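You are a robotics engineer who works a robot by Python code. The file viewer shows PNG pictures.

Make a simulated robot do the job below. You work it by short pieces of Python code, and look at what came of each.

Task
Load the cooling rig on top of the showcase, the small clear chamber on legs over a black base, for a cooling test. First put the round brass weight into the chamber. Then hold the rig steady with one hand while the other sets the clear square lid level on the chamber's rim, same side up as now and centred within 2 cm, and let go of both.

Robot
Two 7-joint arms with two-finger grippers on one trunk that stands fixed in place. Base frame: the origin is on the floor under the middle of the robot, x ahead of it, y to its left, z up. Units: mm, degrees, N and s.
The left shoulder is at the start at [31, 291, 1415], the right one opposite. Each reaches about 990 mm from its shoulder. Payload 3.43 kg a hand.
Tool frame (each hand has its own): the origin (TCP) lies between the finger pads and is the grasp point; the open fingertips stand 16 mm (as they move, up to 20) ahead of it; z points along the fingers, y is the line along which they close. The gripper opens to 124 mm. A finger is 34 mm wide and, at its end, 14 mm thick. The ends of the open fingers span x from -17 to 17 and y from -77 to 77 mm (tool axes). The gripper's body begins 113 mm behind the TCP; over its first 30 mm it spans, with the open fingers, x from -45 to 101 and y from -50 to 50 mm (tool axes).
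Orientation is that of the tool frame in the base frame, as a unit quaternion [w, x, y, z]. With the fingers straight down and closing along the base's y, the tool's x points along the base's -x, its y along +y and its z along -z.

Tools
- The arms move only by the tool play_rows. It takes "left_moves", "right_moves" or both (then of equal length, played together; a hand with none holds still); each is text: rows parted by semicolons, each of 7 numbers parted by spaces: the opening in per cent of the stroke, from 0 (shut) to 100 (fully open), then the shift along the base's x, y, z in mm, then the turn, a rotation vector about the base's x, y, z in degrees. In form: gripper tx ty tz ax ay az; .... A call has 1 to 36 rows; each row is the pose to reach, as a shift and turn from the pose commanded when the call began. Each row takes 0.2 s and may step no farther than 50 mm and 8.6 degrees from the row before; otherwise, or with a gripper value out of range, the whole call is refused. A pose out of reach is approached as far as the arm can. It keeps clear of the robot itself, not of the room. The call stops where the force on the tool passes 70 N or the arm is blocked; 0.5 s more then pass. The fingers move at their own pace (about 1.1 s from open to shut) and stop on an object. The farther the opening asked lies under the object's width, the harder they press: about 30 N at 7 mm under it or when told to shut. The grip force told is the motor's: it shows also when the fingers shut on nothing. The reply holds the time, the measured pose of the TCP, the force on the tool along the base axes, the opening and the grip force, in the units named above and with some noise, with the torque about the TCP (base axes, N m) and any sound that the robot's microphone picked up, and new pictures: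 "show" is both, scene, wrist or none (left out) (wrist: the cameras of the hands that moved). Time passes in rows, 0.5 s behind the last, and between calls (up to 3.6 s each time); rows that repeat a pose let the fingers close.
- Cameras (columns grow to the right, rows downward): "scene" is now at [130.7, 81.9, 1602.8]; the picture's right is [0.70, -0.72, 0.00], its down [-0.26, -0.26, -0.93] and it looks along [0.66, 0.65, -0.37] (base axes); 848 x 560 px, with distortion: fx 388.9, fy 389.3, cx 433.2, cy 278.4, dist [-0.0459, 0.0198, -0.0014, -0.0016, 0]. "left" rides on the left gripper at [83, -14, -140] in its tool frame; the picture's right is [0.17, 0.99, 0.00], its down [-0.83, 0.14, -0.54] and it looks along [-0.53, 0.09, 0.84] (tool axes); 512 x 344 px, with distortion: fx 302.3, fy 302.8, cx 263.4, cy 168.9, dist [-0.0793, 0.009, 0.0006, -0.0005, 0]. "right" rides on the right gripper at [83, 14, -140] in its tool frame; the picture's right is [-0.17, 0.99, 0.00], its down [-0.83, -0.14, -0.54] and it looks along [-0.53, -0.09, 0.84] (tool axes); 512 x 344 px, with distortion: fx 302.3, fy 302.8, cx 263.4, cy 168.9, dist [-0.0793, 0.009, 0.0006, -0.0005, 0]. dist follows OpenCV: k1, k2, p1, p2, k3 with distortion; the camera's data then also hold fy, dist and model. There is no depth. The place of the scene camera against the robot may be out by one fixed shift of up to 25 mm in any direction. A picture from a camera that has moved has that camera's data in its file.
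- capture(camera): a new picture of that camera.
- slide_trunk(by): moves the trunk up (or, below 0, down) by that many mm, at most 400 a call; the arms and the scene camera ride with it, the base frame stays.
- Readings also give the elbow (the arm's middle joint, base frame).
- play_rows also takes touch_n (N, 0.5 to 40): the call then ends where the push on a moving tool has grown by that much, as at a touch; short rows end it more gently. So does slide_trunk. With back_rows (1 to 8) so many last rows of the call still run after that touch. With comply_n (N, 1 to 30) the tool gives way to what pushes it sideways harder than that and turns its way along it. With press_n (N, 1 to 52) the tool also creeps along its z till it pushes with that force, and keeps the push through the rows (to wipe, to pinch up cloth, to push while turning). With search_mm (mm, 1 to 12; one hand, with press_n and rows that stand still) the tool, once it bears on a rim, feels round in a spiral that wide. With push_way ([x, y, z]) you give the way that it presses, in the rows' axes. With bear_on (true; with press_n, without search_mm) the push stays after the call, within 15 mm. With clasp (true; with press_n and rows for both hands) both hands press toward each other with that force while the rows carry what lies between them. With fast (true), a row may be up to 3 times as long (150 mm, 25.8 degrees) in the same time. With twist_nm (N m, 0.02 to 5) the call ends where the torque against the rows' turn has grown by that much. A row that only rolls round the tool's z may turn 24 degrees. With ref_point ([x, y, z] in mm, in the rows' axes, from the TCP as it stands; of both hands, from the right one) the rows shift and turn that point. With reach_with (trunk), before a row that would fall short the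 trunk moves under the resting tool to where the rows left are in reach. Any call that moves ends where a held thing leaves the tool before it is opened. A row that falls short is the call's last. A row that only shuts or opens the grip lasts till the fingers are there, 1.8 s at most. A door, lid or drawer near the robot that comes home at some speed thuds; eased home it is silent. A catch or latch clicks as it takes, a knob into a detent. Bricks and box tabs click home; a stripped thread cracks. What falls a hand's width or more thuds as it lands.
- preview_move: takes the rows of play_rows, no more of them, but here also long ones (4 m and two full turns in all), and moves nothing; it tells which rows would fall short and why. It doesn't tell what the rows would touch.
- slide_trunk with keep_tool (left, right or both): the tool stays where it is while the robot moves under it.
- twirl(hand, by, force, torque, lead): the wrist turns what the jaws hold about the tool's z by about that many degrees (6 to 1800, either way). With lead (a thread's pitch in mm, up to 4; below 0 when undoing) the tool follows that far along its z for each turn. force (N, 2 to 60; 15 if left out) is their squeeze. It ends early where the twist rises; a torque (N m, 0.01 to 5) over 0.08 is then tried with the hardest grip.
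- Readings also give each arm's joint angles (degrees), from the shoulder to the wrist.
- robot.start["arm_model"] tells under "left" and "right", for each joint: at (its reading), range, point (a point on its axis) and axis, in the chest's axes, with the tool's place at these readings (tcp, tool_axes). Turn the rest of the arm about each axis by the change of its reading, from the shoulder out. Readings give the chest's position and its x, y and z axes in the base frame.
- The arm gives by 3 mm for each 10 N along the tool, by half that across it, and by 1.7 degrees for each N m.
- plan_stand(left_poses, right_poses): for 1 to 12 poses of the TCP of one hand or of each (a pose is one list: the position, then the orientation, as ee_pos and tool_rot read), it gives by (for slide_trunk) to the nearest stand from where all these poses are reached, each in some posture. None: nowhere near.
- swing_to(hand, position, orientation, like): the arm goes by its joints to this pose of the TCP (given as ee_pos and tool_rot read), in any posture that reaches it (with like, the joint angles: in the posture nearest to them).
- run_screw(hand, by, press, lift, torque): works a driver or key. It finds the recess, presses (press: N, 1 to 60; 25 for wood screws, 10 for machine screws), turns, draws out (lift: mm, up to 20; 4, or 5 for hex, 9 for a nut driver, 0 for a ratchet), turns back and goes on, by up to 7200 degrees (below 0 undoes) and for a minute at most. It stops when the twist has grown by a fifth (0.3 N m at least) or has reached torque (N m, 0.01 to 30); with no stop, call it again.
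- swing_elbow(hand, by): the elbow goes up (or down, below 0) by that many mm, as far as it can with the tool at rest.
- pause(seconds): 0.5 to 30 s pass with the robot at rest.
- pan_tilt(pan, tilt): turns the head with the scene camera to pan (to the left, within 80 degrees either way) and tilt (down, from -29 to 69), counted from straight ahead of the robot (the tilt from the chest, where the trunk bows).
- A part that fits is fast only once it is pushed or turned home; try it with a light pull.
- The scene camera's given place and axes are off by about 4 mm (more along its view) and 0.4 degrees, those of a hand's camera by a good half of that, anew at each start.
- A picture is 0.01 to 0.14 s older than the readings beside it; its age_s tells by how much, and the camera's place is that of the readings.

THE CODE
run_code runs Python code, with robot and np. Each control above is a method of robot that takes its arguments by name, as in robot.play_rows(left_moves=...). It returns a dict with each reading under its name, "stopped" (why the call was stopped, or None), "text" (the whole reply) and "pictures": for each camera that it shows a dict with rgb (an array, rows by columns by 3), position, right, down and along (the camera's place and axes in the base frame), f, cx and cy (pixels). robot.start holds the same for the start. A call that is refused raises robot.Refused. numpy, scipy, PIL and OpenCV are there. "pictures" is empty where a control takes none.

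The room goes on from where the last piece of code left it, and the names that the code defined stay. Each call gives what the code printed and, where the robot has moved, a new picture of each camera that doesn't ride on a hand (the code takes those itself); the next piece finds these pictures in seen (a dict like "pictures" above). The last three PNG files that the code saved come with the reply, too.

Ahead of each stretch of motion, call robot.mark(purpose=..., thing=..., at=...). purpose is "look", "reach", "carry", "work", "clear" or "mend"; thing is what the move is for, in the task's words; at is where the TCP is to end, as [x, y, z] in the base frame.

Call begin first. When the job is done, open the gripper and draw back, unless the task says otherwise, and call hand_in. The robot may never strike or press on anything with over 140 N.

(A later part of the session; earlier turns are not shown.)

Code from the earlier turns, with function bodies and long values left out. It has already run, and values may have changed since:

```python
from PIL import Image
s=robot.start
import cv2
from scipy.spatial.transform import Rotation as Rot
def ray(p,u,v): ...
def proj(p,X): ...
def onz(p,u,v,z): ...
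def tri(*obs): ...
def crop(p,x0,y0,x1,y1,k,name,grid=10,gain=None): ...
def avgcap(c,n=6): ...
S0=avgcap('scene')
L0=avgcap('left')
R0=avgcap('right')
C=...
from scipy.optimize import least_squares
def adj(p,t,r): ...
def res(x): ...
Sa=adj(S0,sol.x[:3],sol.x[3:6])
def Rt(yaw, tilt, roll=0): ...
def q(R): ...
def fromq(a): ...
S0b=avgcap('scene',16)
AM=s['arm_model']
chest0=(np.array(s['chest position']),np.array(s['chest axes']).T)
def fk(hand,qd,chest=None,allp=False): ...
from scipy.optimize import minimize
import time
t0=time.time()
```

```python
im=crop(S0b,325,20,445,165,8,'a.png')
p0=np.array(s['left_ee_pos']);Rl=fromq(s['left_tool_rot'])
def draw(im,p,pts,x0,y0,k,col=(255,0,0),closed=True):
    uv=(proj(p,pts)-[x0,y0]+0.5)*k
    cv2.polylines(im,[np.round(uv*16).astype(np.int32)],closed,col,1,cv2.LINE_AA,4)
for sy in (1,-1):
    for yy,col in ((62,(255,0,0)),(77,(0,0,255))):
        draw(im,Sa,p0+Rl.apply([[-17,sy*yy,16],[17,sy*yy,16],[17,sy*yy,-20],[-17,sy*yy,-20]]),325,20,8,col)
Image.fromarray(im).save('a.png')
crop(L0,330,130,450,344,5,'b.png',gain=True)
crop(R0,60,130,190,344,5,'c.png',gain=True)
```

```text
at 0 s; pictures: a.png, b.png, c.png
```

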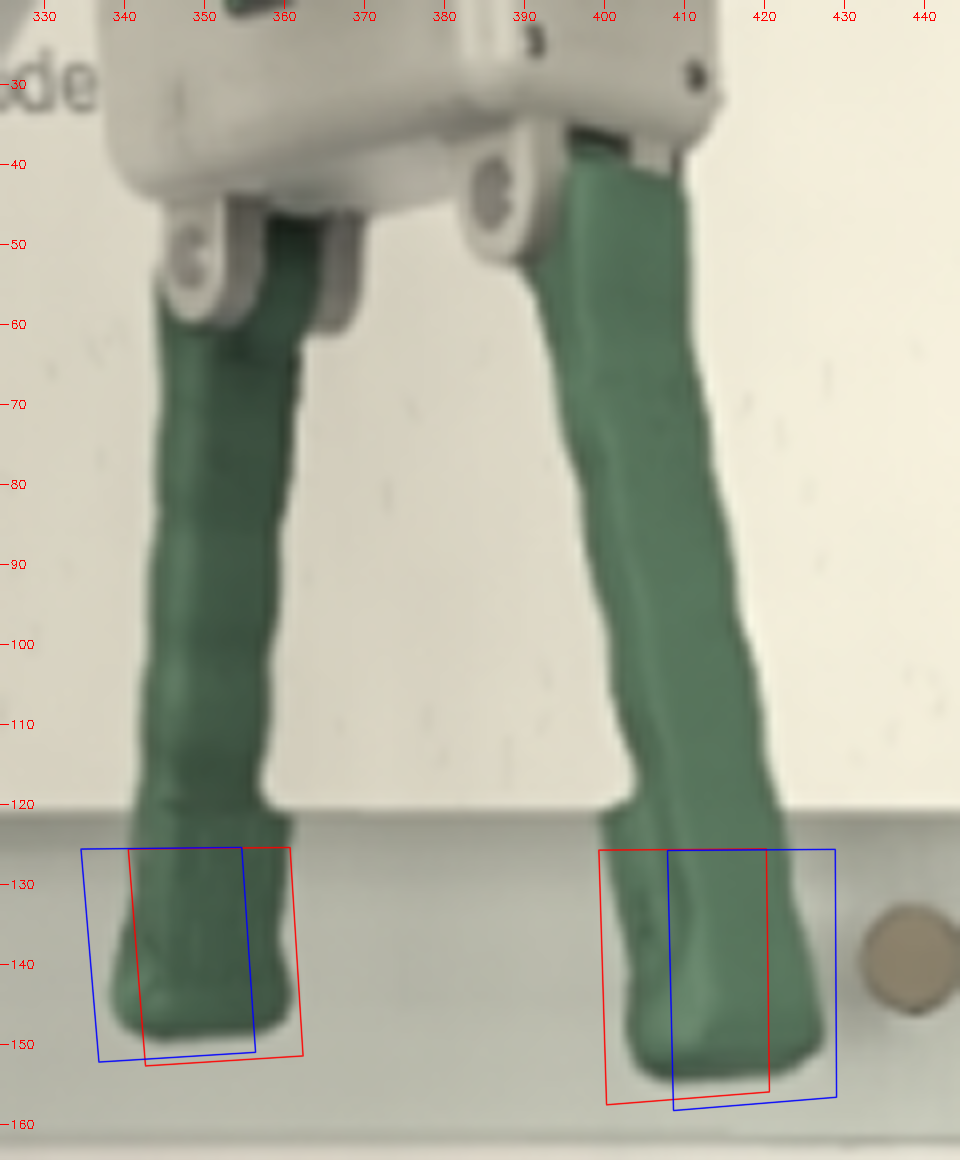

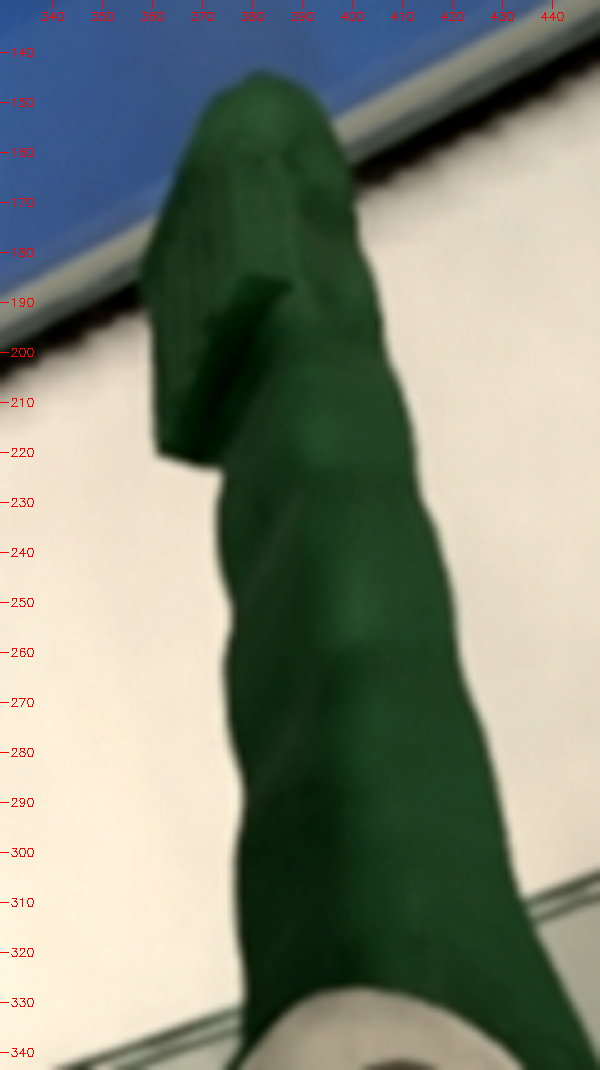

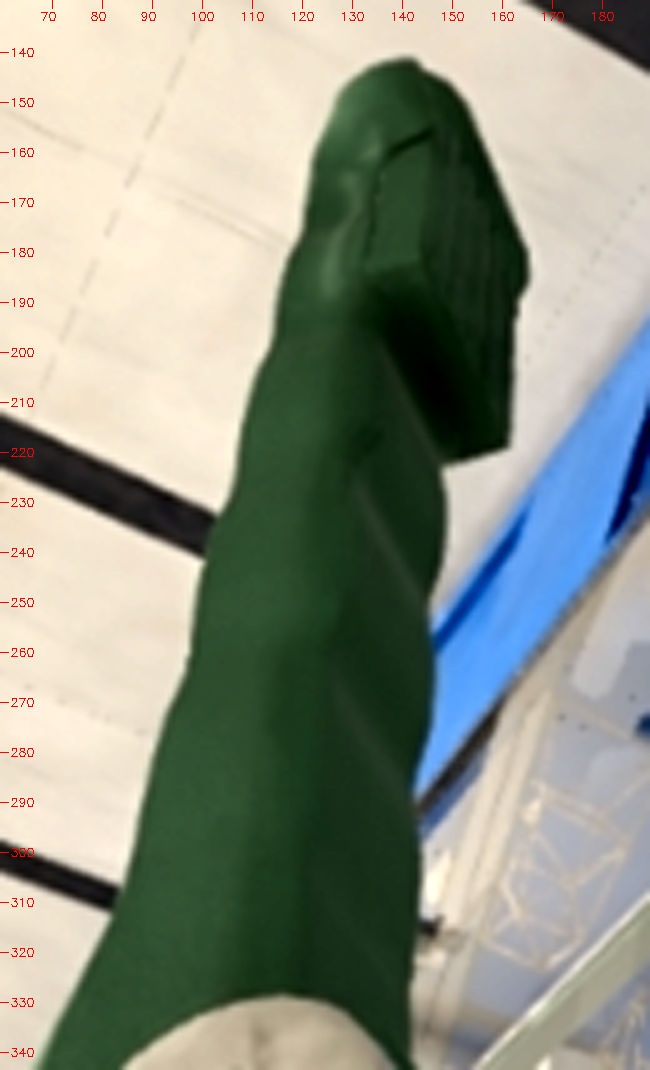

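```python
crop(S0b,390,380,540,440,9,'a.png')
crop(L0,210,50,370,165,8,'b.png')
crop(R0,410,55,512,165,8,'c.png')
```

```text
at 0 s; pictures: a.png, b.png, c.png
```

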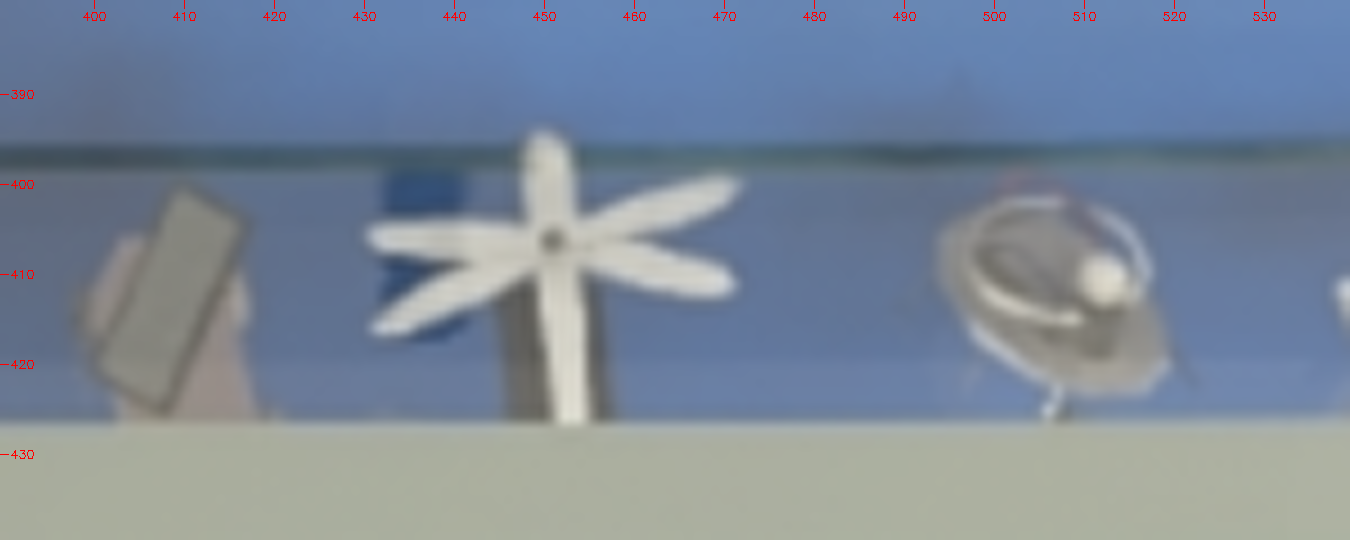

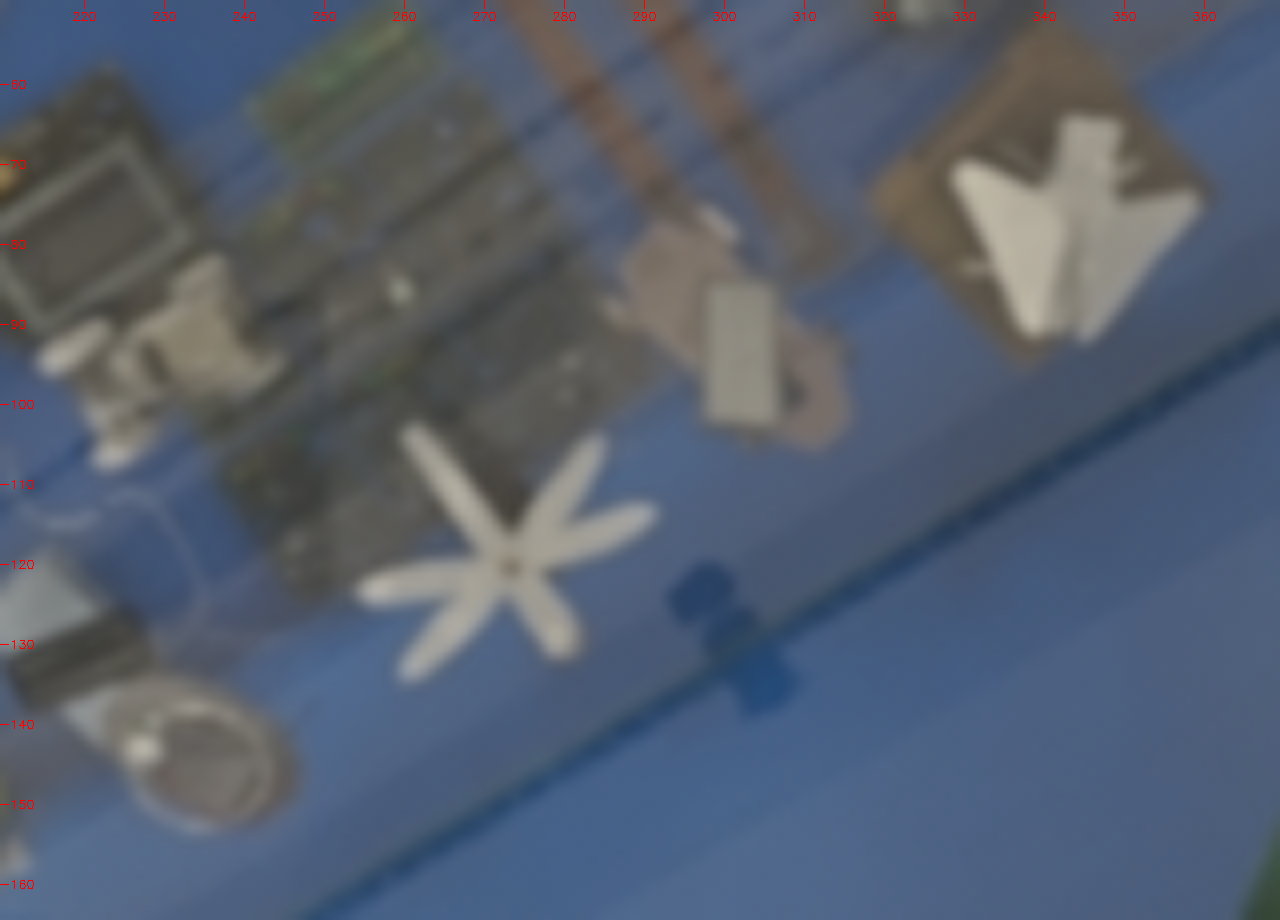

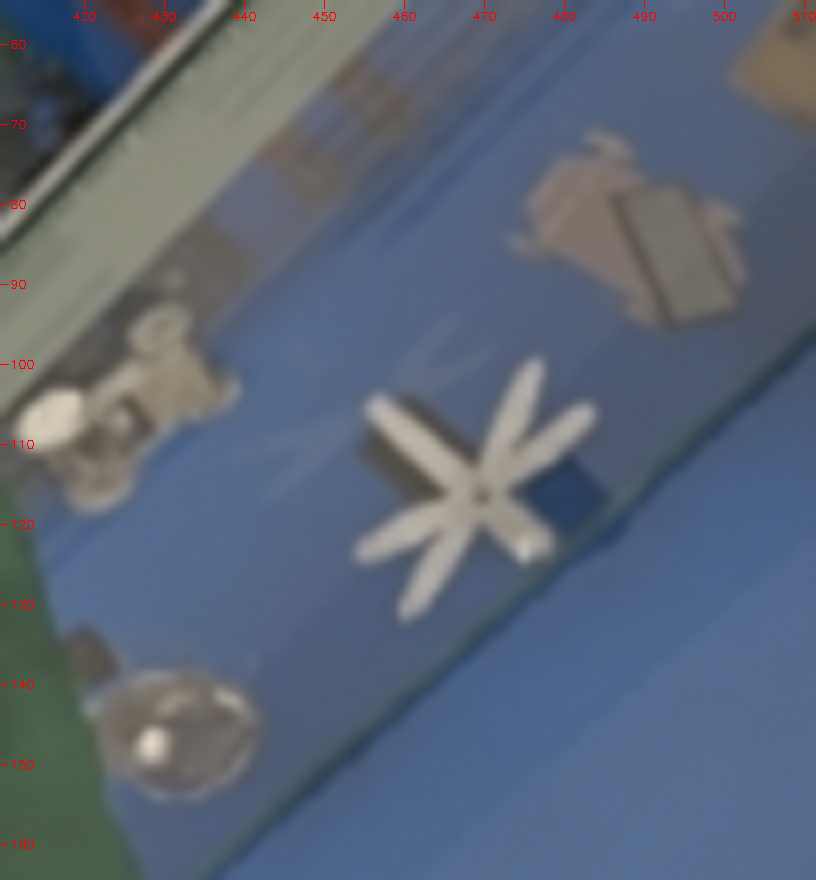

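```python
C.update({'star':((450.8,406.2),(273.4,120.4),(469.7,116.4)),'ball':((512.2,410.5),(227.3,143.1),(428.6,147.6)),
 'pl1':((409.5,399.8),(307,103),(502.2,93)),'pl2':((407.8,425.8),(297.5,84),(485.8,79)),'wing':((350.3,396.3),(359.8,74.3),None)})
keys=list(C)
X0=np.array([tri(*[(p,*o) for p,o in zip((S0,L0,R0),C[k]) if o])[0] for k in keys])
tips=[(p0+Rl.apply([0,-70,16]),(413.5,154.3)),(p0+Rl.apply([0,70,16]),(349,149.5))]
def res2(x):
    r=list(res(x));Sx=adj(S0,x[:3],x[3:6])
    for X,o in tips:r+=list((proj(Sx,X)[0]-o)/0.9)
    return np.array(r)
sol=least_squares(res2,np.r_[np.zeros(18),X0.ravel()])
print(np.round(sol.x[:18].reshape(3,6),2).tolist(),sol.cost,sol.fun[-4:])
PT=dict(zip(keys,sol.x[18:].reshape(-1,3)))
for k,X in PT.items():print(k,X)
Sa=adj(S0b,sol.x[:3],sol.x[3:6]);La=adj(L0,sol.x[6:9],sol.x[9:12]);Ra=adj(R0,sol.x[12:15],sol.x[15:18])
for z in (1204,1207,1210,1213):
    print('z',z,'weight front',onz(Sa,365.5,433.6,z),'Rcam',onz(Ra,495.3,13,z),' lid',[onz(Sa,*uv,z+6) for uv in [(181.5,410.3),(237.5,411.3),(266.5,368.3),(218.5,368)]])
    a,b=onz(Sa,200,425.3,z),onz(Sa,500,426.5,z); n=np.cross(b-a,[0,0,1]);n/=np.linalg.norm(n)
    print((onz(Ra,478,38,z)-a)@n,(onz(Ra,430,85,z)-a)@n, onz(Sa,581.5,343,z))
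def circ(c,r,z,n=40):
    a=np.linspace(0,2*np.pi,n);return np.stack([c[0]+r*np.cos(a),c[1]+r*np.sin(a),np.full(n,z)],1)
```

```text
[[7.57, 12.38, -16.5, -0.12, -0.06, 0.2], [0.17, 0.02, -0.5, 0.03, 0.09, -0.0], [0.16, -1.11, -0.42, -0.07, -0.03, -0.11]] 11.548112292153231 [ 0.5  0.3 -0.3  0.1]
baseFL [ 746.7  523.2 1226.3]
baseBL [ 911.5  553.5 1227.2]
panTL [ 767.9  491.2 1253.5]
panBL [ 758.7  488.5 1228.2]
panBR [ 778.   379.5 1228.5]
led1 [ 764.   463.6 1240.5]
led2 [ 768.7  434.  1241. ]
topFL [ 791.8  468.8 1375.7]
topFR [ 804.   392.3 1377.3]
topBR [ 909.2  409.3 1375.7]
topBL [ 895.6  486.6 1374.8]
plFR [ 809.2  398.9 1333. ]
plBR [ 898.8  414.  1331.9]
botFL [ 790.1  468.7 1285.8]
star [711.8 595.5 947. ]
ball [802.2 479.3 947.2]
pl1 [642.6 669.4 964.5]
pl2 [610.4 641.1 922.4]
wing [547.  779.2 966.9]
z 1204 weight front [ 360.7  438.4 1204. ] Rcam [ 377.1  435.2 1204. ]  lid [array([ 197.7,  652.8, 1210. ]), array([ 254. ,  594.9, 1210. ]), array([ 328.6,  668.3, 1210. ]), array([ 271.6,  725.2, 1210. ])]
-7.007438421135125 -3.742549968669258 [ 784.2  336.1 1204. ]
z 1207 weight front [ 359.   435.7 1207. ] Rcam [ 376.5  433.1 1207. ]  lid [array([ 197.2,  648.4, 1213. ]), array([ 253.1,  590.9, 1213. ]), array([ 327. ,  663.7, 1213. ]), array([ 270.6,  720.2, 1213. ])]
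-8.307679506542458 -5.060124288245716 [ 779.1  334.2 1207. ]
z 1210 weight front [ 357.2  433.  1210. ] Rcam [ 376.   430.9 1210. ]  lid [array([ 196.7,  643.9, 1216. ]), array([ 252.2,  586.9, 1216. ]), array([ 325.5,  659.1, 1216. ]), array([ 269.5,  715.2, 1216. ])]
-9.60792059194978 -6.377698607822235 [ 774.1  332.3 1210. ]
z 1213 weight front [ 355.5  430.3 1213. ] Rcam [ 375.4  428.8 1213. ]  lid [array([ 196.3,  639.5, 1219. ]), array([ 251.3,  583. , 1219. ]), array([ 324. ,  654.5, 1219. ]), array([ 268.4,  710.1, 1219. ])]
-10.908161677357127 -7.695272927398753 [ 769.   330.4 1213. ]
at 0 s; pictures: none, as the robot has not moved
```

```python
ZT=1205
f=onz(Sa,365.8,433.6,ZT);d=(f-Sa['position'])[:2];d/=np.linalg.norm(d)
Wc=np.array([371.3,450.2]);print(f,d)
im=crop(Sa,340,390,395,440,18,'a.png')
for r,z,col in ((17,0,(255,0,0)),(17,24,(255,0,0)),(8,34,(0,0,255)),(8,30,(0,255,255))):
    draw(im,Sa,circ(Wc,r,ZT+z),340,390,18,col)
Image.fromarray(im).save('a.png')
im=crop(Ra,470,0,512,45,16,'c.png')
for r,z,col in ((17,0,(255,0,0)),(17,24,(255,0,0)),(8,34,(0,0,255))):
    draw(im,Ra,circ(Wc,r,ZT+z),470,0,16,col)
Image.fromarray(im).save('c.png')
def rect(c,a,b,yaw,z):
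    R=Rot.from_euler('z',yaw,degrees=True)
    return R.apply([[-a/2,-b/2,0],[a/2,-b/2,0],[a/2,b/2,0],[-a/2,b/2,0]])+[c[0],c[1],z]
Lc=np.array([262.5,657.5])
im=crop(Sa,175,360,275,425,13,'b.png',gain=True)
draw(im,Sa,rect(Lc,104,80,44.5,ZT+7),175,360,13)
draw(im,Sa,rect(Lc,92,68,44.5,ZT),175,360,13,(0,200,0))
for z in (7,25):draw(im,Sa,circ(Lc,12,ZT+z),175,360,13,(0,0,255))
Image.fromarray(im).save('b.png')
```

```text
[ 360.4  437.2 1205. ] [0.5 0.8]
at 0 s; pictures: a.png, c.png, b.png
```

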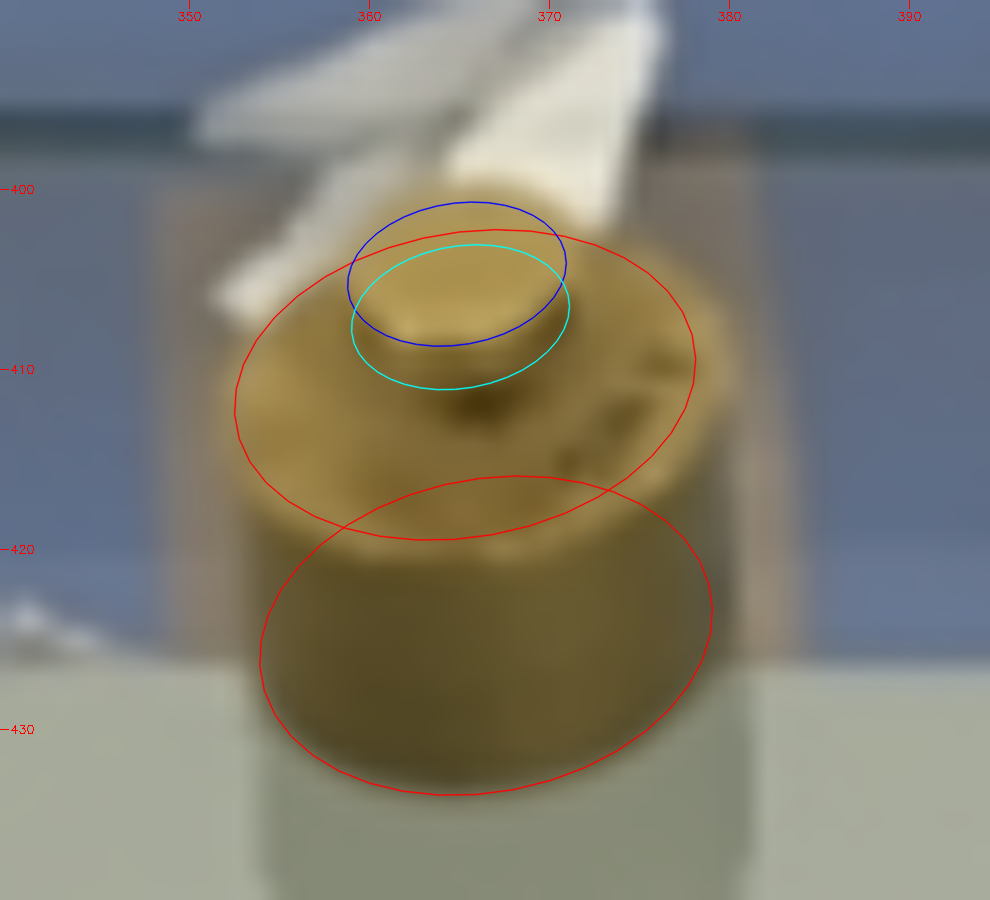

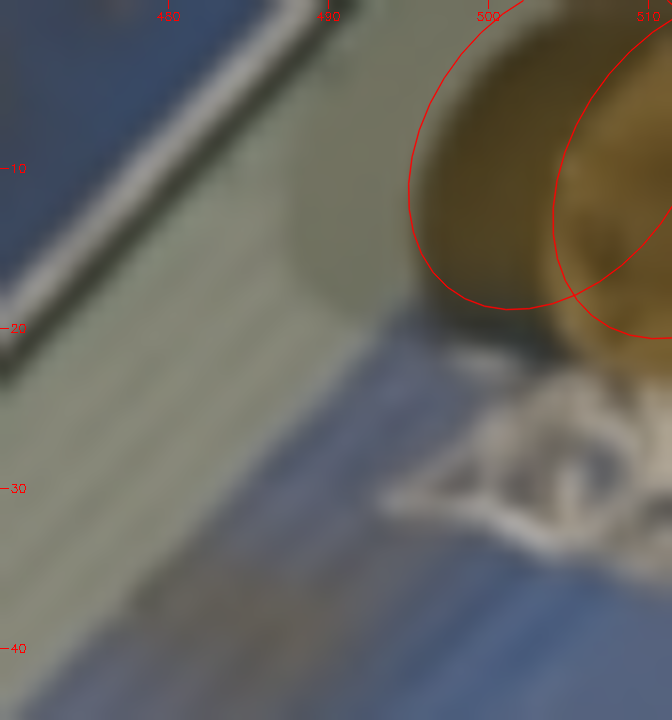

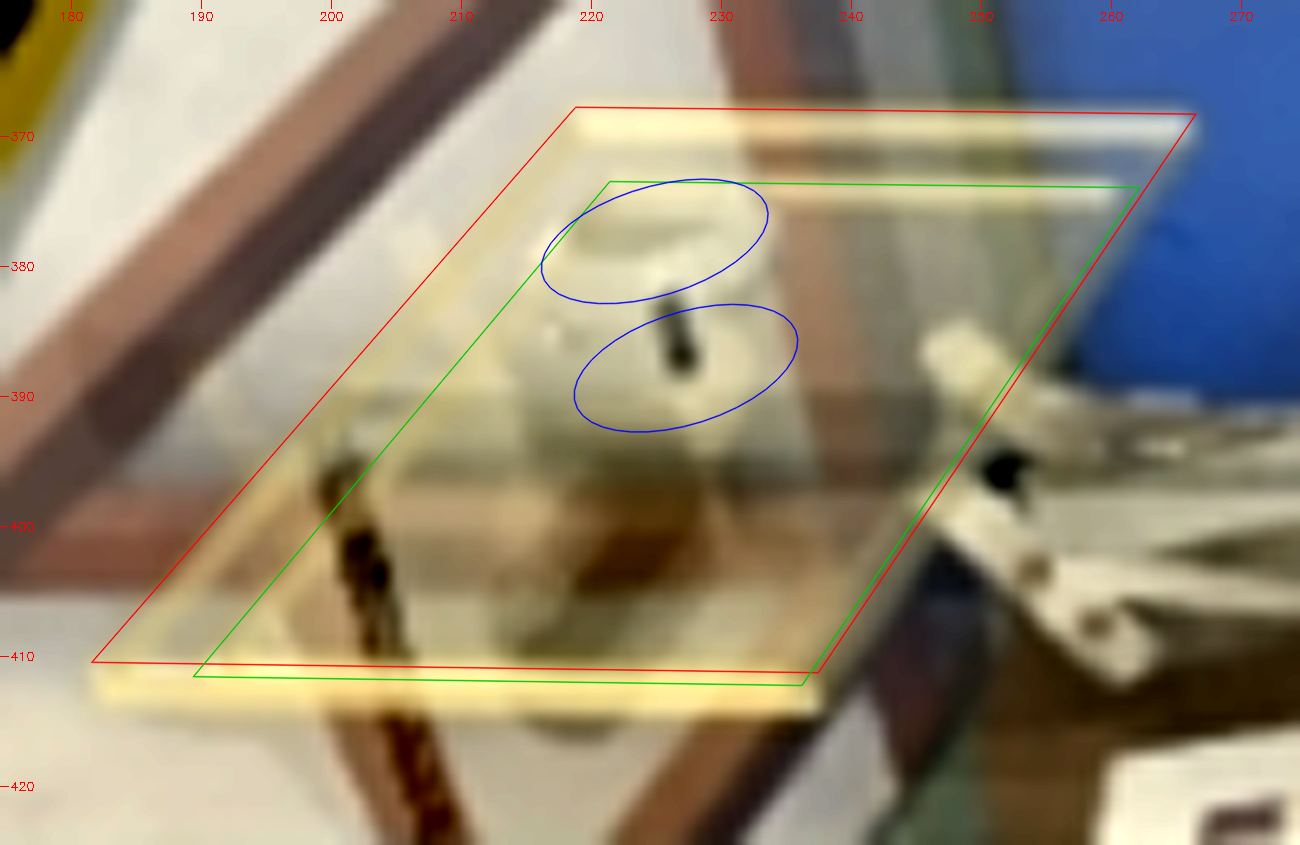

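```python
im=crop(L0,340,130,430,240,10,'a.png',gain=True)
T=lambda pts:p0+Rl.apply(pts)
draw(im,L0,T([[-13,57,-24],[13,57,-24],[13,64,10],[-13,64,10]]),340,130,10,(255,0,0))
draw(im,L0,T([[-17,70,-24],[17,70,-24],[17,70,16],[-17,70,16]]),340,130,10,(0,255,255))
Image.fromarray(im).save('a.png')
def chest_by(by):
    sx=np.interp(-by,[0,100,200],[0,13,30])
    return (chest0[0]+[sx,0,by],chest0[1])
def ik(hand,P,R,q0,chest=None,w=0.02,mid=0.0):
    rg=np.array(AM[hand]['range']);Rm=R.as_matrix();q0=np.clip(q0,rg[:,0]+.01,rg[:,1]-.01)
    c=rg.mean(1);h=(rg[:,1]-rg[:,0])/2
    def f(x):
        p,M=fk(hand,x,chest)
        return np.r_[p-P,Rot.from_matrix(M@Rm.T).as_rotvec()*300,w*(x-q0),mid*((x-c)/h)**4]
    r=least_squares(f,q0,bounds=(rg[:,0],rg[:,1]),max_nfev=60)
    return r.x,np.linalg.norm(r.fun[:6])
from scipy.spatial.transform import Slerp
def follow(hand,q0,way,chest=None,n=5):
    p,M=fk(hand,q0,chest);Rp=Rot.from_matrix(M);qq=np.array(q0,float);out=[]
    for P,R in way:
        sl=Slerp([0,1],Rot.concatenate([Rp,R]));em=0
        for t in np.linspace(0,1,n+1)[1:]:
            qq,e=ik(hand,p+(np.array(P)-p)*t,sl(t),qq,chest,mid=1.0);em=max(em,e)
        out.append((qq,em,fk(hand,qq,chest,True)[2][3]));p=np.array(P,float);Rp=R
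    return out
qL=np.array(s['left_joint angles']);qR=np.array(s['right_joint angles'])
for by in (0,-90):
  for hd in (-40,-15,10,40):
    o=follow('left',qL,[([372,451,1250],Rt(hd,42)),([850,439,1430],Rt(10,42))],chest_by(by))
    print(by,hd,[(a,round(b,1),c) for a,b,c in o])
```

```text
0 -40 [(array([161.9,  40. , 147. ,  74. , -84. , 115. , -10.2]), np.float64(244.7), array([ 202.6,  551.3, 1641.9])), (array([125.6,  -1. , 147. ,   2. , -84. , 109.9, 106.6]), np.float64(267.9), array([ 397.9,  301.3, 1533.8]))]
0 -15 [(array([160.6,  37. , 147. ,  67. , -84. , 115. ,  15.2]), np.float64(304.9), array([ 215.3,  535.8, 1649.1])), (array([125.6,  -1. , 147. ,   2. , -84. , 109.9, 106.6]), np.float64(293.8), array([ 397.9,  301.3, 1533.8]))]
0 10 [(array([147.9,  20. , 147. ,  54.3, -84. , 115. ,  57.7]), np.float64(351.1), array([ 304.4,  438.4, 1643.7])), (array([125.6,  -1. , 147. ,   2. , -84. , 109.9, 106.6]), np.float64(293.8), array([ 397.9,  301.3, 1533.8]))]
0 40 [(array([130.6,  -8.2, 147. ,  45.8, -84. , 100. , 131.4]), np.float64(347.1), array([ 384.6,  252.7, 1564.7])), (array([125.6,  -1. , 147. ,   2. , -84. , 109.9, 106.6]), np.float64(283.3), array([ 397.9,  301.3, 1533.8]))]
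-90 -40 [(array([170. ,  30.6, 147. ,  77.1, -84. , 115. ,  -0.8]), np.float64(208.5), array([ 196.3,  501.5, 1609.3])), (array([131.3,  -0.3, 147. ,   2. , -84. , 111. , 104.8]), np.float64(224.7), array([ 395.9,  305.8, 1479.4]))]
-90 -15 [(array([169.4,  26. , 147. ,  70.8, -84. , 115. ,  25.9]), np.float64(268.2), array([ 205.8,  474.9, 1622.3])), (array([131.3,  -0.3, 147. ,   2. , -84. , 111. , 104.8]), np.float64(252.3), array([ 395.9,  305.8, 1479.4]))]
-90 10 [(array([164. ,  11.1, 142.9,  66.5, -84. , 115. ,  59.4]), np.float64(312.4), array([ 249.5,  383.9, 1637.2])), (array([131.3,  -0.3, 147. ,   2. , -84. , 111. , 104.8]), np.float64(265.9), array([ 395.9,  305.8, 1479.4]))]
-90 40 [(array([154.6, -10.4, 147. ,  64.1, -84. , 100.9, 119.2]), np.float64(314.0), array([ 303.6,  238.4, 1604.6])), (array([131.3,  -0.3, 147. ,   2. , -84. , 111. , 104.8]), np.float64(260.9), array([ 395.9,  305.8, 1479.4]))]
at 0 s; pictures: a.png
```

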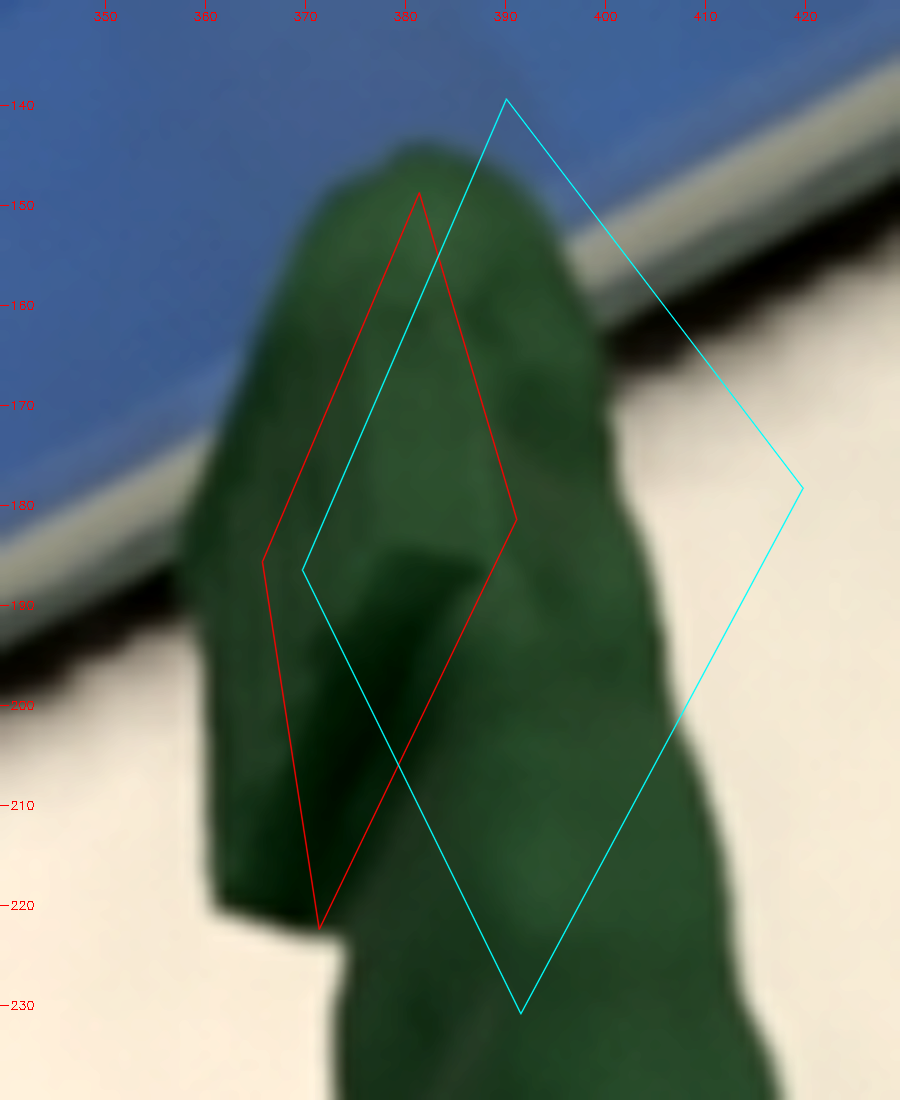

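```python
def mkfast(hand):
    m=AM[hand];A=np.array(m['axis']);A/=np.linalg.norm(A,axis=1)[:,None];Pn=np.array(m['point'])
    K=[np.array([[0,-a[2],a[1]],[a[2],0,-a[0]],[-a[1],a[0],0]]) for a in A];K2=[k@k for k in K]
    at=np.array(m['at']);tc=np.array(m['tcp']);TA=Rot.from_matrix(np.array(m['tool_axes']).T).as_matrix();I=np.eye(3)
    def f(qd,chest):
        c,Rc=chest;R=Rc.copy();t=c.copy();P=[];W=[]
        for i,th in enumerate(np.radians(qd-at)):
            P.append(R@Pn[i]+t);W.append(R@A[i])
            Ri=I+np.sin(th)*K[i]+(1-np.cos(th))*K2[i]
            t=R@(Pn[i]-Ri@Pn[i])+t;R=R@Ri
        p=R@tc+t;P=np.array(P);W=np.array(W)
        J=np.r_[np.cross(W,p-P).T,W.T*300]*np.pi/180
        return p,R@TA,J,P
    return f
FK={h:mkfast(h) for h in AM};RG={h:np.array(AM[h]['range']) for h in AM}
def ik2(hand,P,R,q0,chest,it=60,ns=0.0):
    rg=RG[hand];x=np.array(q0,float);Rm=R.as_matrix();c=rg.mean(1);h=(rg[:,1]-rg[:,0])/2
    for i in range(it):
        p,M,J,_=FK[hand](x,chest)
        e=np.r_[P-p,cv2.Rodrigues(Rm@M.T)[0].ravel()*300]
        Ji=J.T@np.linalg.inv(J@J.T+0.3*np.eye(6));dx=Ji@e
        if ns and i<it-6: dx+=(np.eye(7)-Ji@J)@(-ns*((x-c)/h)**5*100/h)
        m=np.abs(dx).max()
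        if m>15:dx*=15/m
        x=np.clip(x+dx,rg[:,0],rg[:,1])
        if not ns and np.linalg.norm(e)<0.05:break
    return x,np.linalg.norm(e)
def margin(hand,x):return float(np.minimum(x-RG[hand][:,0],RG[hand][:,1]-x).min())
def sols(hand,P,R,chest,n=14):
    out=[]
    for k in range(n):
        x,e=ik2(hand,np.array(P,float),R,np.random.uniform(*RG[hand].T),chest,80,8)
        if e<1 and not any(np.abs(x-y).max()<15 for y in out):out.append(x)
    return sorted(out,key=lambda x:-margin(hand,x))
def show(hand,P,R,by,tag=''):
    for x in sols(hand,P,R,chest_by(by)):print(tag,by,x.round(),'m',round(margin(hand,x)),'elb',FK[hand](x,chest_by(by))[3][3].round())
for by in (0,-90):
    for hd in (-50,-25,0,60,90): show('left',[372,451,1250],Rt(hd,43),by,f'W{hd}')
    for hd in (15,30,45): show('left',[262,658,1238],Rt(hd,45),by,f'L{hd}')
    show('left',[850,439,1430],Rt(10,44),by,'C')
    show('left',[850,439,1430],Rt(10,44,180),by,'C180')
```

```text
W-50 0 [ 85. 109. -61. 129. -52.  27.  76.] m 15 elb [ -55.  664. 1461.]
W-50 0 [ 54. 118. -47. 130. -30.  29.  79.] m 14 elb [ -55.  641. 1551.]
W-50 0 [-38.  74.  78. 128. -75.  24.  74.] m 9 elb [ -22.  670. 1365.]
W-50 0 [161.  18. 115. 128.  70.  25.  92.] m 9 elb [ 234.  439. 1707.]
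W-25 0 [ 71. 117. -54. 143. -40.   6. 104.] m 1 elb [ -87.  645. 1512.]
W-25 0 [ 87. 113. -61. 143. -50.   6. 104.] m 1 elb [ -83.  656. 1466.]
W-25 0 [161.  13. 110. 143.  70.   7. 100.] m 1 elb [ 237.  407. 1720.]
W-25 0 [-40.  71.  84. 143. -74.   7. 105.] m 1 elb [ -43.  665. 1356.]
L15 0 [-57.  46. 101. 137. -74.  -4. 106.] m 7 elb [-204.  587. 1339.]
L15 0 [101. 138. -77. 137. -53.  -3. 107.] m 7 elb [-233.  572. 1434.]
L15 0 [165.  31.  86. 137.  74.  -4. 111.] m 5 elb [ 179.  515. 1692.]
L30 0 [ 90. 135. -72. 144. -52. -18. 129.] m 0 elb [-211.  583. 1485.]
C 0 [ 99.   5.   1.  45.  45. -85. -41.] m 28 elb [ 415.  326. 1416.]
C 0 [ 95.   9.   0.  52.  17. -90. -15.] m 25 elb [ 411.  349. 1387.]
C 0 [108.   0.  15.  33.  64. -69. -65.] m 20 elb [ 412.  301. 1472.]
C180 0 [ 103.   18.   -6.   38.  -57.  -78. -125.] m 27 elb [ 398.  406. 1444.]
C180 0 [102.   3.   5.  40.  54. -80. 128.] m 26 elb [ 415.  315. 1437.]
C180 0 [131.  -3. 110.  36.  60.  12.  59.] m 20 elb [ 378.  301. 1583.]
C180 0 [ 110.   21.  -22.   30.  -66.  -65. -112.] m 18 elb [ 389.  417. 1483.]
C180 0 [ 130.   21. -106.   30.  -66.    4.  -69.] m 18 elb [ 367.  402. 1569.]
W-50 -90 [ 68. 115. -36. 128. -50.  39.  84.] m 16 elb [ -63.  646. 1432.]
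W-50 -90 [121. 101. -68. 127. -79.  35.  81.] m 5 elb [  -2.  674. 1324.]
W-50 -90 [-40.  80.  97. 126. -84.  34.  80.] m 0 elb [  12.  675. 1308.]
W-50 -90 [170.  11. 108. 127.  76.  35. 103.] m 0 elb [ 201.  392. 1662.]
W-25 -90 [ 70. 122. -35. 141. -46.  21. 113.] m 3 elb [ -99.  628. 1449.]
W-25 -90 [169.   2. 100. 141.  74.  21. 112.] m 1 elb [ 206.  333. 1672.]
L15 -90 [ 97. 138. -56. 135. -63.  10. 114.] m 9 elb [-221.  569. 1372.]
L15 -90 [170.  19.  76. 135.  75.   9. 122.] m 0 elb [ 179.  443. 1652.]
L15 -90 [-66.  50. 123. 135. -81.   9. 113.] m 0 elb [-184.  603. 1302.]
L30 -90 [ 88. 137. -50. 142. -64.  -1. 136.] m 2 elb [-208.  569. 1419.]
L30 -90 [165.  12.  77. 142.  72.  -1. 132.] m 2 elb [ 214.  403. 1652.]
C -90 [113.  15.  -2.  31. -46. -85.  42.] m 29 elb [ 403.  391. 1417.]
C -90 [112.   6.  -1.  33.  44. -86. -40.] m 29 elb [ 417.  328. 1412.]
C -90 [106.  10.  -1.  44.   5. -93.  -5.] m 22 elb [ 420.  357. 1371.]
C -90 [ 138.    7.  135.   22.   54.   41. -128.] m 12 elb [ 368.  358. 1522.]
C180 -90 [114.   4.   2.  28.  49. -82. 134.] m 26 elb [ 413.  322. 1428.]
C180 -90 [ 116.   16.   -6.   27.  -51.  -81. -133.] m 25 elb [ 398.  395. 1433.]
C180 -90 [139.   6. 136.  24.  53.  41.  50.] m 11 elb [ 366.  354. 1525.]
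at 0 s; pictures: none, as the robot has not moved
```

```python
cor=onz(Sa,590,335.3,1227);print('corner',cor,onz(Sa,609.5,303,1227),onz(Sa,490.5,308,1227))
dg=np.array([np.cos(np.radians(55)),np.sin(np.radians(55)),0])
for by in (-40,-60,-80,-100,-120):
  for tilt in (80,76,72):
    best=None
    for hd in (46,50,54):
      for d in range(30,-25,-2):
        R=Rt(hd,tilt,180);P=cor+d*dg+[0,0,7]-R.apply([-10,0,13])
        x,e=ik2('right',P,R,[95,-22,-90,29,0,-5,90],chest_by(by),60)
        if e<0.5:
            if best is None or d>best[0]:best=(d,hd,x.round(),P.round(),FK['right'](x,chest_by(by))[3][[3,4,5]].round().tolist())
            break
    print(by,tilt,best)
print('plug',onz(Sa,565,379,1205),onz(Sa,566,362,1218))
print('box corner',onz(Sa,703,341,1222),onz(Sa,635,298,1222))
print('wire top', tri((Sa,559.5,306),(La,160,197)),tri((Sa,565,320),(La,146,190)))
print('showcase corner',onz(Sa,115,440,1205),onz(Sa,800,440,1205),onz(Sa,240,291,1205))
```

```text
corner [ 782.2  322.3 1227. ] [ 947.3  351.4 1227. ] [ 745.4  522.3 1227. ]
-40 80 None
-40 76 None
-40 72 None
-60 80 None
-60 76 None
-60 72 None
-80 80 None
-80 76 None
-80 72 None
-100 80 None
-100 76 None
-100 72 None
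-120 80 None
-120 76 None
-120 72 None
plug [ 657.2  304.9 1205. ] [ 684.2  318.9 1218. ]
box corner [ 916.8  165.3 1222. ] [1026.5  323.3 1222. ]
wire top (array([ 761. ,  381.8, 1271.7]), [3.35622022472616, 3.356220224725916]) (array([ 751.3,  357.7, 1259.8]), [3.7447689079438775, 3.744768907943746])
showcase corner [ 120.1  657.5 1205. ] [ 750.6   16.6 1205. ] [ 424.5 1040.3 1205. ]
at 0 s; pictures: none, as the robot has not moved
```

```python
def ik3(hand,P,R,q0,chest,mg=0.0):
    rg=RG[hand]+[mg,-mg];Rm=R.as_matrix()
    def f(x):
        p,M,J,_=FK[hand](x,chest);return -np.r_[P-p,cv2.Rodrigues(Rm@M.T)[0].ravel()*300]
    r=least_squares(f,np.clip(q0,rg[:,0]+.01,rg[:,1]-.01),jac=lambda x:FK[hand](x,chest)[2],bounds=(rg[:,0],rg[:,1]),max_nfev=80)
    return r.x,np.linalg.norm(r.fun)
for by in (-40,-60,-80,-100,-120):
  for tilt in (82,78,74):
    best=None
    for hd in (45,49,53):
      for d in range(30,-25,-2):
        R=Rt(hd,tilt,180);P=cor+d*dg+[0,0,7]-R.apply([-10,0,13])
        x,e=ik3('right',P,R,[95,-22,-90,29,0,-5,90],chest_by(by))
        if e<0.5:
            if best is None or d>best[0]:best=(d,hd,x.round(),P.round(),FK['right'](x,chest_by(by))[3][[3,4,5]].round().tolist())
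            break
    print(by,tilt,best)
for tilt in (82,78):
  for d in (5,10,15,20,25):
    R=Rt(47,tilt,180);P=cor+d*dg+[0,0,7]-R.apply([-10,0,13])
    print(tilt,d,robot.plan_stand(right_poses=[list(P)+q(R)])['by'])
```

```text
-40 82 None
-40 78 None
-40 74 None
-60 82 None
-60 78 None
-60 74 None
-80 82 None
-80 78 None
-80 74 None
-100 82 None
-100 78 None
-100 74 None
-120 82 None
-120 78 None
-120 74 None
82 5 -100.0
82 10 -100.0
82 15 -100.0
82 20 -100.0
82 25 None
78 5 -100.0
78 10 -100.0
78 15 None
78 20 None
78 25 None
at 0 s; pictures: scene
```

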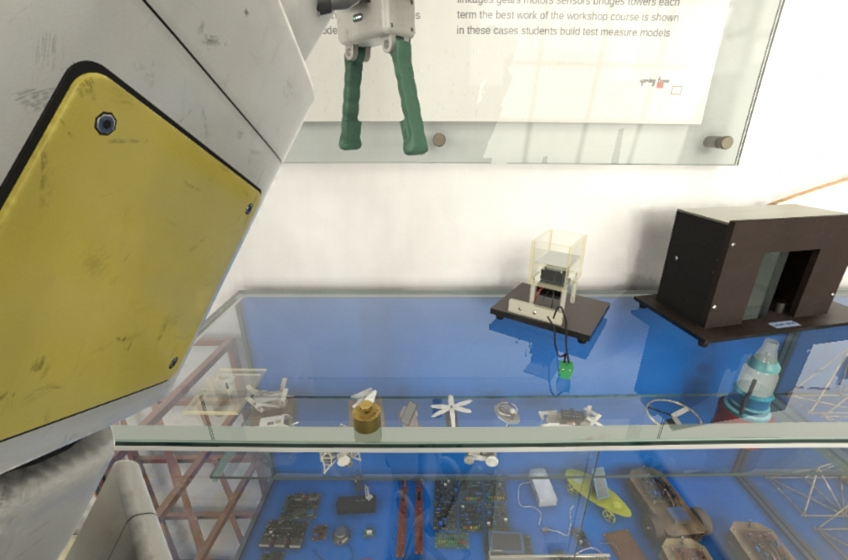

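```python
for by in (-60,-80,-100,-120):
  for tilt in (82,78,74):
    best=None
    for hd in (45,49,53):
      for d in range(36,-25,-2):
        R=Rt(hd,tilt,180);P=cor+d*dg+[0,0,7]-R.apply([-10,0,13])
        x,e=ik3('right',P,R,[95,-22,-90,29,0,-5,-90],chest_by(by))
        if e<0.5:
            if best is None or d>best[0]:best=(d,hd,x.round(),P.round(),FK['right'](x,chest_by(by))[3][[3,4,5]].round().tolist())
            break
    print(by,tilt,best)
by=-100
for hd in (-120,-90,-60): show('left',[372,451,1250],Rt(hd,45,180),by,f'W{hd}')
for hd in (15,25):
    show('left',[262,658,1238],Rt(hd,48,180),by,f'L{hd}')
    show('left',[850,439,1425],Rt(hd-34.5,48,180),by,f'C{hd}')
```

```text
-60 82 (16, 45, array([ 97., -23., -92.,  31.,  -3.,  -9., -93.]), array([ 783.,  327., 1246.]), [[378.0, -112.0, 1315.0], [565.0, 91.0, 1290.0], [611.0, 155.0, 1280.0]])
-60 78 (12, 45, array([ 99., -23., -90.,  31.,  -9.,  -9., -91.]), array([ 782.,  325., 1246.]), [[380.0, -112.0, 1329.0], [567.0, 91.0, 1314.0], [612.0, 155.0, 1297.0]])
-60 74 (6, 45, array([102., -23., -90.,  32., -15.,  -9., -89.]), array([ 779.,  320., 1247.]), [[381.0, -113.0, 1344.0], [568.0, 91.0, 1337.0], [612.0, 154.0, 1315.0]])
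-80 82 (18, 49, array([ 99., -23., -91.,  29.,  -5.,  -3., -92.]), array([ 785.,  328., 1246.]), [[383.0, -114.0, 1308.0], [577.0, 83.0, 1291.0], [626.0, 145.0, 1280.0]])
-80 78 (14, 45, array([101., -23., -87.,  32., -11., -10., -93.]), array([ 783.,  326., 1246.]), [[384.0, -114.0, 1318.0], [569.0, 92.0, 1313.0], [613.0, 157.0, 1297.0]])
-80 74 (8, 45, array([104., -23., -90.,  32., -16.,  -9., -87.]), array([ 780.,  322., 1247.]), [[384.0, -113.0, 1337.0], [569.0, 93.0, 1337.0], [613.0, 155.0, 1315.0]])
-100 82 (22, 49, array([101., -23., -91.,  29.,  -6.,  -3., -91.]), array([ 787.,  332., 1246.]), [[385.0, -112.0, 1300.0], [579.0, 86.0, 1291.0], [628.0, 148.0, 1280.0]])
-100 78 (16, 45, array([  99.,  -23.,  -76.,   32.,  -14.,  -13., -103.]), array([ 784.,  328., 1246.]), [[385.0, -112.0, 1296.0], [572.0, 92.0, 1310.0], [614.0, 158.0, 1297.0]])
-100 74 (10, 45, array([105., -23., -87.,  32., -18., -10., -89.]), array([ 781.,  324., 1247.]), [[385.0, -112.0, 1326.0], [571.0, 94.0, 1337.0], [615.0, 157.0, 1315.0]])
-120 82 (24, 45, array([103., -23., -88.,  32.,  -8., -11., -91.]), array([ 788.,  334., 1246.]), [[389.0, -112.0, 1290.0], [571.0, 97.0, 1291.0], [616.0, 162.0, 1280.0]])
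-120 78 (18, 45, array([105., -23., -89.,  33., -14., -10., -87.]), array([ 785.,  330., 1246.]), [[390.0, -113.0, 1306.0], [571.0, 96.0, 1315.0], [616.0, 160.0, 1297.0]])
-120 74 (12, 49, array([108., -23., -89.,  29., -19.,  -2., -86.]), array([ 783.,  325., 1247.]), [[388.0, -112.0, 1321.0], [580.0, 87.0, 1337.0], [628.0, 147.0, 1315.0]])
W-120 -100 [-10. 141.   0.  93. -68.  89. 164.] m 6 elb [ 192.  533. 1576.]
W-120 -100 [  -3.  145.  -19.   99.    3.   89. -139.] m 2 elb [ 160.  522. 1601.]
W-120 -100 [  -8.  145.  -28.   96.   51.   89. -103.] m 2 elb [ 182.  522. 1591.]
W-90 -100 [  22.  120.   -9.  107.  -49.   70. -139.] m 27 elb [  48.  625. 1507.]
W-90 -100 [  18.  135.  -26.  109.   -5.   73. -118.] m 12 elb [  54.  574. 1577.]
L15 -100 [101. 139. -57. 136. -63.  10. -67.] m 8 elb [-226.  565. 1345.]
L15 -100 [-66.  48. 124. 136. -78.   9. -67.] m 0 elb [-195.  593. 1290.]
C15 -100 [117.   9.  24.  26.  36. -86. 111.] m 24 elb [ 405.  361. 1431.]
C15 -100 [111.   9.  24.  36.  12. -92. 133.] m 23 elb [ 414.  364. 1394.]
C15 -100 [ 138.   20. -141.   22.  -40.   55.  -73.] m 6 elb [ 361.  406. 1502.]
L25 -100 [ 95. 138. -53. 141. -64.   2. -52.] m 3 elb [-221.  565. 1373.]
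C25 -100 [115.   6.  19.  31.  49. -83. 110.] m 29 elb [ 412.  338. 1421.]
C25 -100 [ 116.   19.    8.   24.  -55.  -77. -152.] m 20 elb [ 392.  419. 1421.]
C25 -100 [ 139.   21. -129.   25.  -54.   38.  -77.] m 18 elb [ 357.  402. 1511.]
at 0 s; pictures: none, as the robot has not moved
```

```python
def best_post(hand,P,R,q0,by,lim=None):
    ch=chest_by(by);rg=RG[hand].copy();P=np.array(P,float);Rm=R.as_matrix()
    x0,e=ik3(hand,P,R,q0,ch)
    def eq(v):
        p,M,J,_=FK[hand](v[:7],ch);return -np.r_[P-p,cv2.Rodrigues(Rm@M.T)[0].ravel()*300]
    b=[(a-40,a+40) for a in q0]+[(-30,60)]
    r=minimize(lambda v:-v[7]+1e-4*np.sum((v[:7]-q0)**2),np.r_[x0,0],method='SLSQP',bounds=b,constraints=[{'type':'eq','fun':eq,'jac':lambda v:np.c_[FK[hand](v[:7],ch)[2],np.zeros(6)]},{'type':'ineq','fun':lambda v:np.r_[v[:7]-rg[:,0]-v[7],rg[:,1]-v[:7]-v[7]]}],options={'maxiter':150})
    return r.x[:7],round(r.x[7],1),round(np.linalg.norm(eq(r.x)),1)
for by in (0,-90):
  for hd in (-110,-90,-70,-50):
    x,m,e=best_post('left',[372,451,1250],Rt(hd,40,180),np.array([160,25,115,115,65,45,-110.]),by);print('W',by,hd,x.round(),m,e)
  for tilt in (46,52):
   for hd in (5,15,25):
    x,m,e=best_post('left',[262,658,1238],Rt(hd,tilt,180),np.array([165,31,86,137,74,-4,-69.]),by);print('L',by,tilt,hd,x.round(),m,e)
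for tilt in (36,40,44):
    x,m,e=best_post('left',[850,439,1425],Rt(10,tilt,180),np.array([131,-3,110,36,60,12,59.]),0);print('Cw',tilt,x.round(),m,e)
for tilt in (46,49,52):
  for hd in (5,15,25):
    x,m,e=best_post('left',[850,439,1420],Rt(hd-34.5,tilt,180),np.array([131,-3,110,36,60,12,59.]),-90);print('Cl',tilt,hd,x.round(),m,e)
```

```text
W 0 -110 [ 153.   21.  134.  100.   71.   62. -105.] 13.3 0.0
W 0 -90 [156.  21. 127. 108.  70.  50. -98.] 13.6 0.0
W 0 -70 [158.  18. 119. 118.  72.  37. -92.] 12.3 0.0
W 0 -50 [158.  14. 113. 129.  72.  25. -86.] 11.7 0.0
L 0 46 5 [165.  35.  84. 131.  79.   4. -74.] 5.4 0.0
L 0 46 15 [163.  32.  85. 137.  77.  -4. -70.] 6.7 0.0
L 0 46 25 [168.  29.  89. 142.  67. -13. -64.] 1.5 0.0
L 0 52 5 [168.  40.  83. 132.  82.   3. -79.] 1.8 0.0
L 0 52 15 [167.  38.  84. 138.  81.  -6. -78.] 2.9 0.0
L 0 52 25 [170.  35.  86. 144.  75. -16. -74.] -0.4 0.0
W -90 -110 [165.  23. 134.  97.  79.  72. -89.] 4.9 0.0
W -90 -90 [166.  18. 123. 105.  80.  59. -85.] 3.8 0.0
W -90 -70 [166.  13. 113. 115.  80.  46. -81.] 3.6 0.0
W -90 -50 [166.   7. 105. 126.  80.  35. -75.] 4.0 0.0
L -90 46 5 [169.  24.  75. 129.  83.  15. -64.] 1.3 0.0
L -90 46 15 [166.  20.  74. 135.  80.   8. -59.] 3.5 0.0
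L -90 46 25 [167.  15.  76. 141.  74.   2. -53.] 3.2 0.0
L -90 52 5 [172.  28.  74. 131.  86.  13. -68.] -1.7 0.0
L -90 52 15 [170.  24.  73. 138.  84.   6. -66.] 0.3 0.0
L -90 52 25 [170.  20.  75. 144.  78.  -2. -61.] 0.3 0.0
Cw 36 [131.   9. 149.  20.  45.  51.  42.] -2.0 0.0
Cw 40 [131.   5. 125.  24.  58.  30.  57.] 21.7 0.0
Cw 44 [130.  -4. 105.  35.  62.   8.  62.] 19.5 0.0
Cl 46 5 [136.  19. 150.  19.  68.  33.  19.] -3.0 39.1
Cl 46 15 [137.  17. 150.  20.  62.  36.  24.] -3.0 18.6
Cl 46 25 [137.  15. 150.  20.  56.  41.  29.] -3.0 1.4
Cl 49 5 [136.  20. 150.  18.  68.  30.  19.] -3.0 32.3
Cl 49 15 [136.  18. 150.  20.  62.  34.  24.] -3.0 10.5
Cl 49 25 [136.  13. 132.  17.  65.  24.  42.] 15.0 0.0
Cl 52 5 [135.  21. 150.  18.  68.  27.  19.] -3.0 25.7
Cl 52 15 [136.  19. 150.  19.  62.  31.  23.] -3.0 2.7
Cl 52 25 [140.   7. 126.  34.  63.  12.  35.] 21.3 0.0
at 0 s; pictures: none, as the robot has not moved
```

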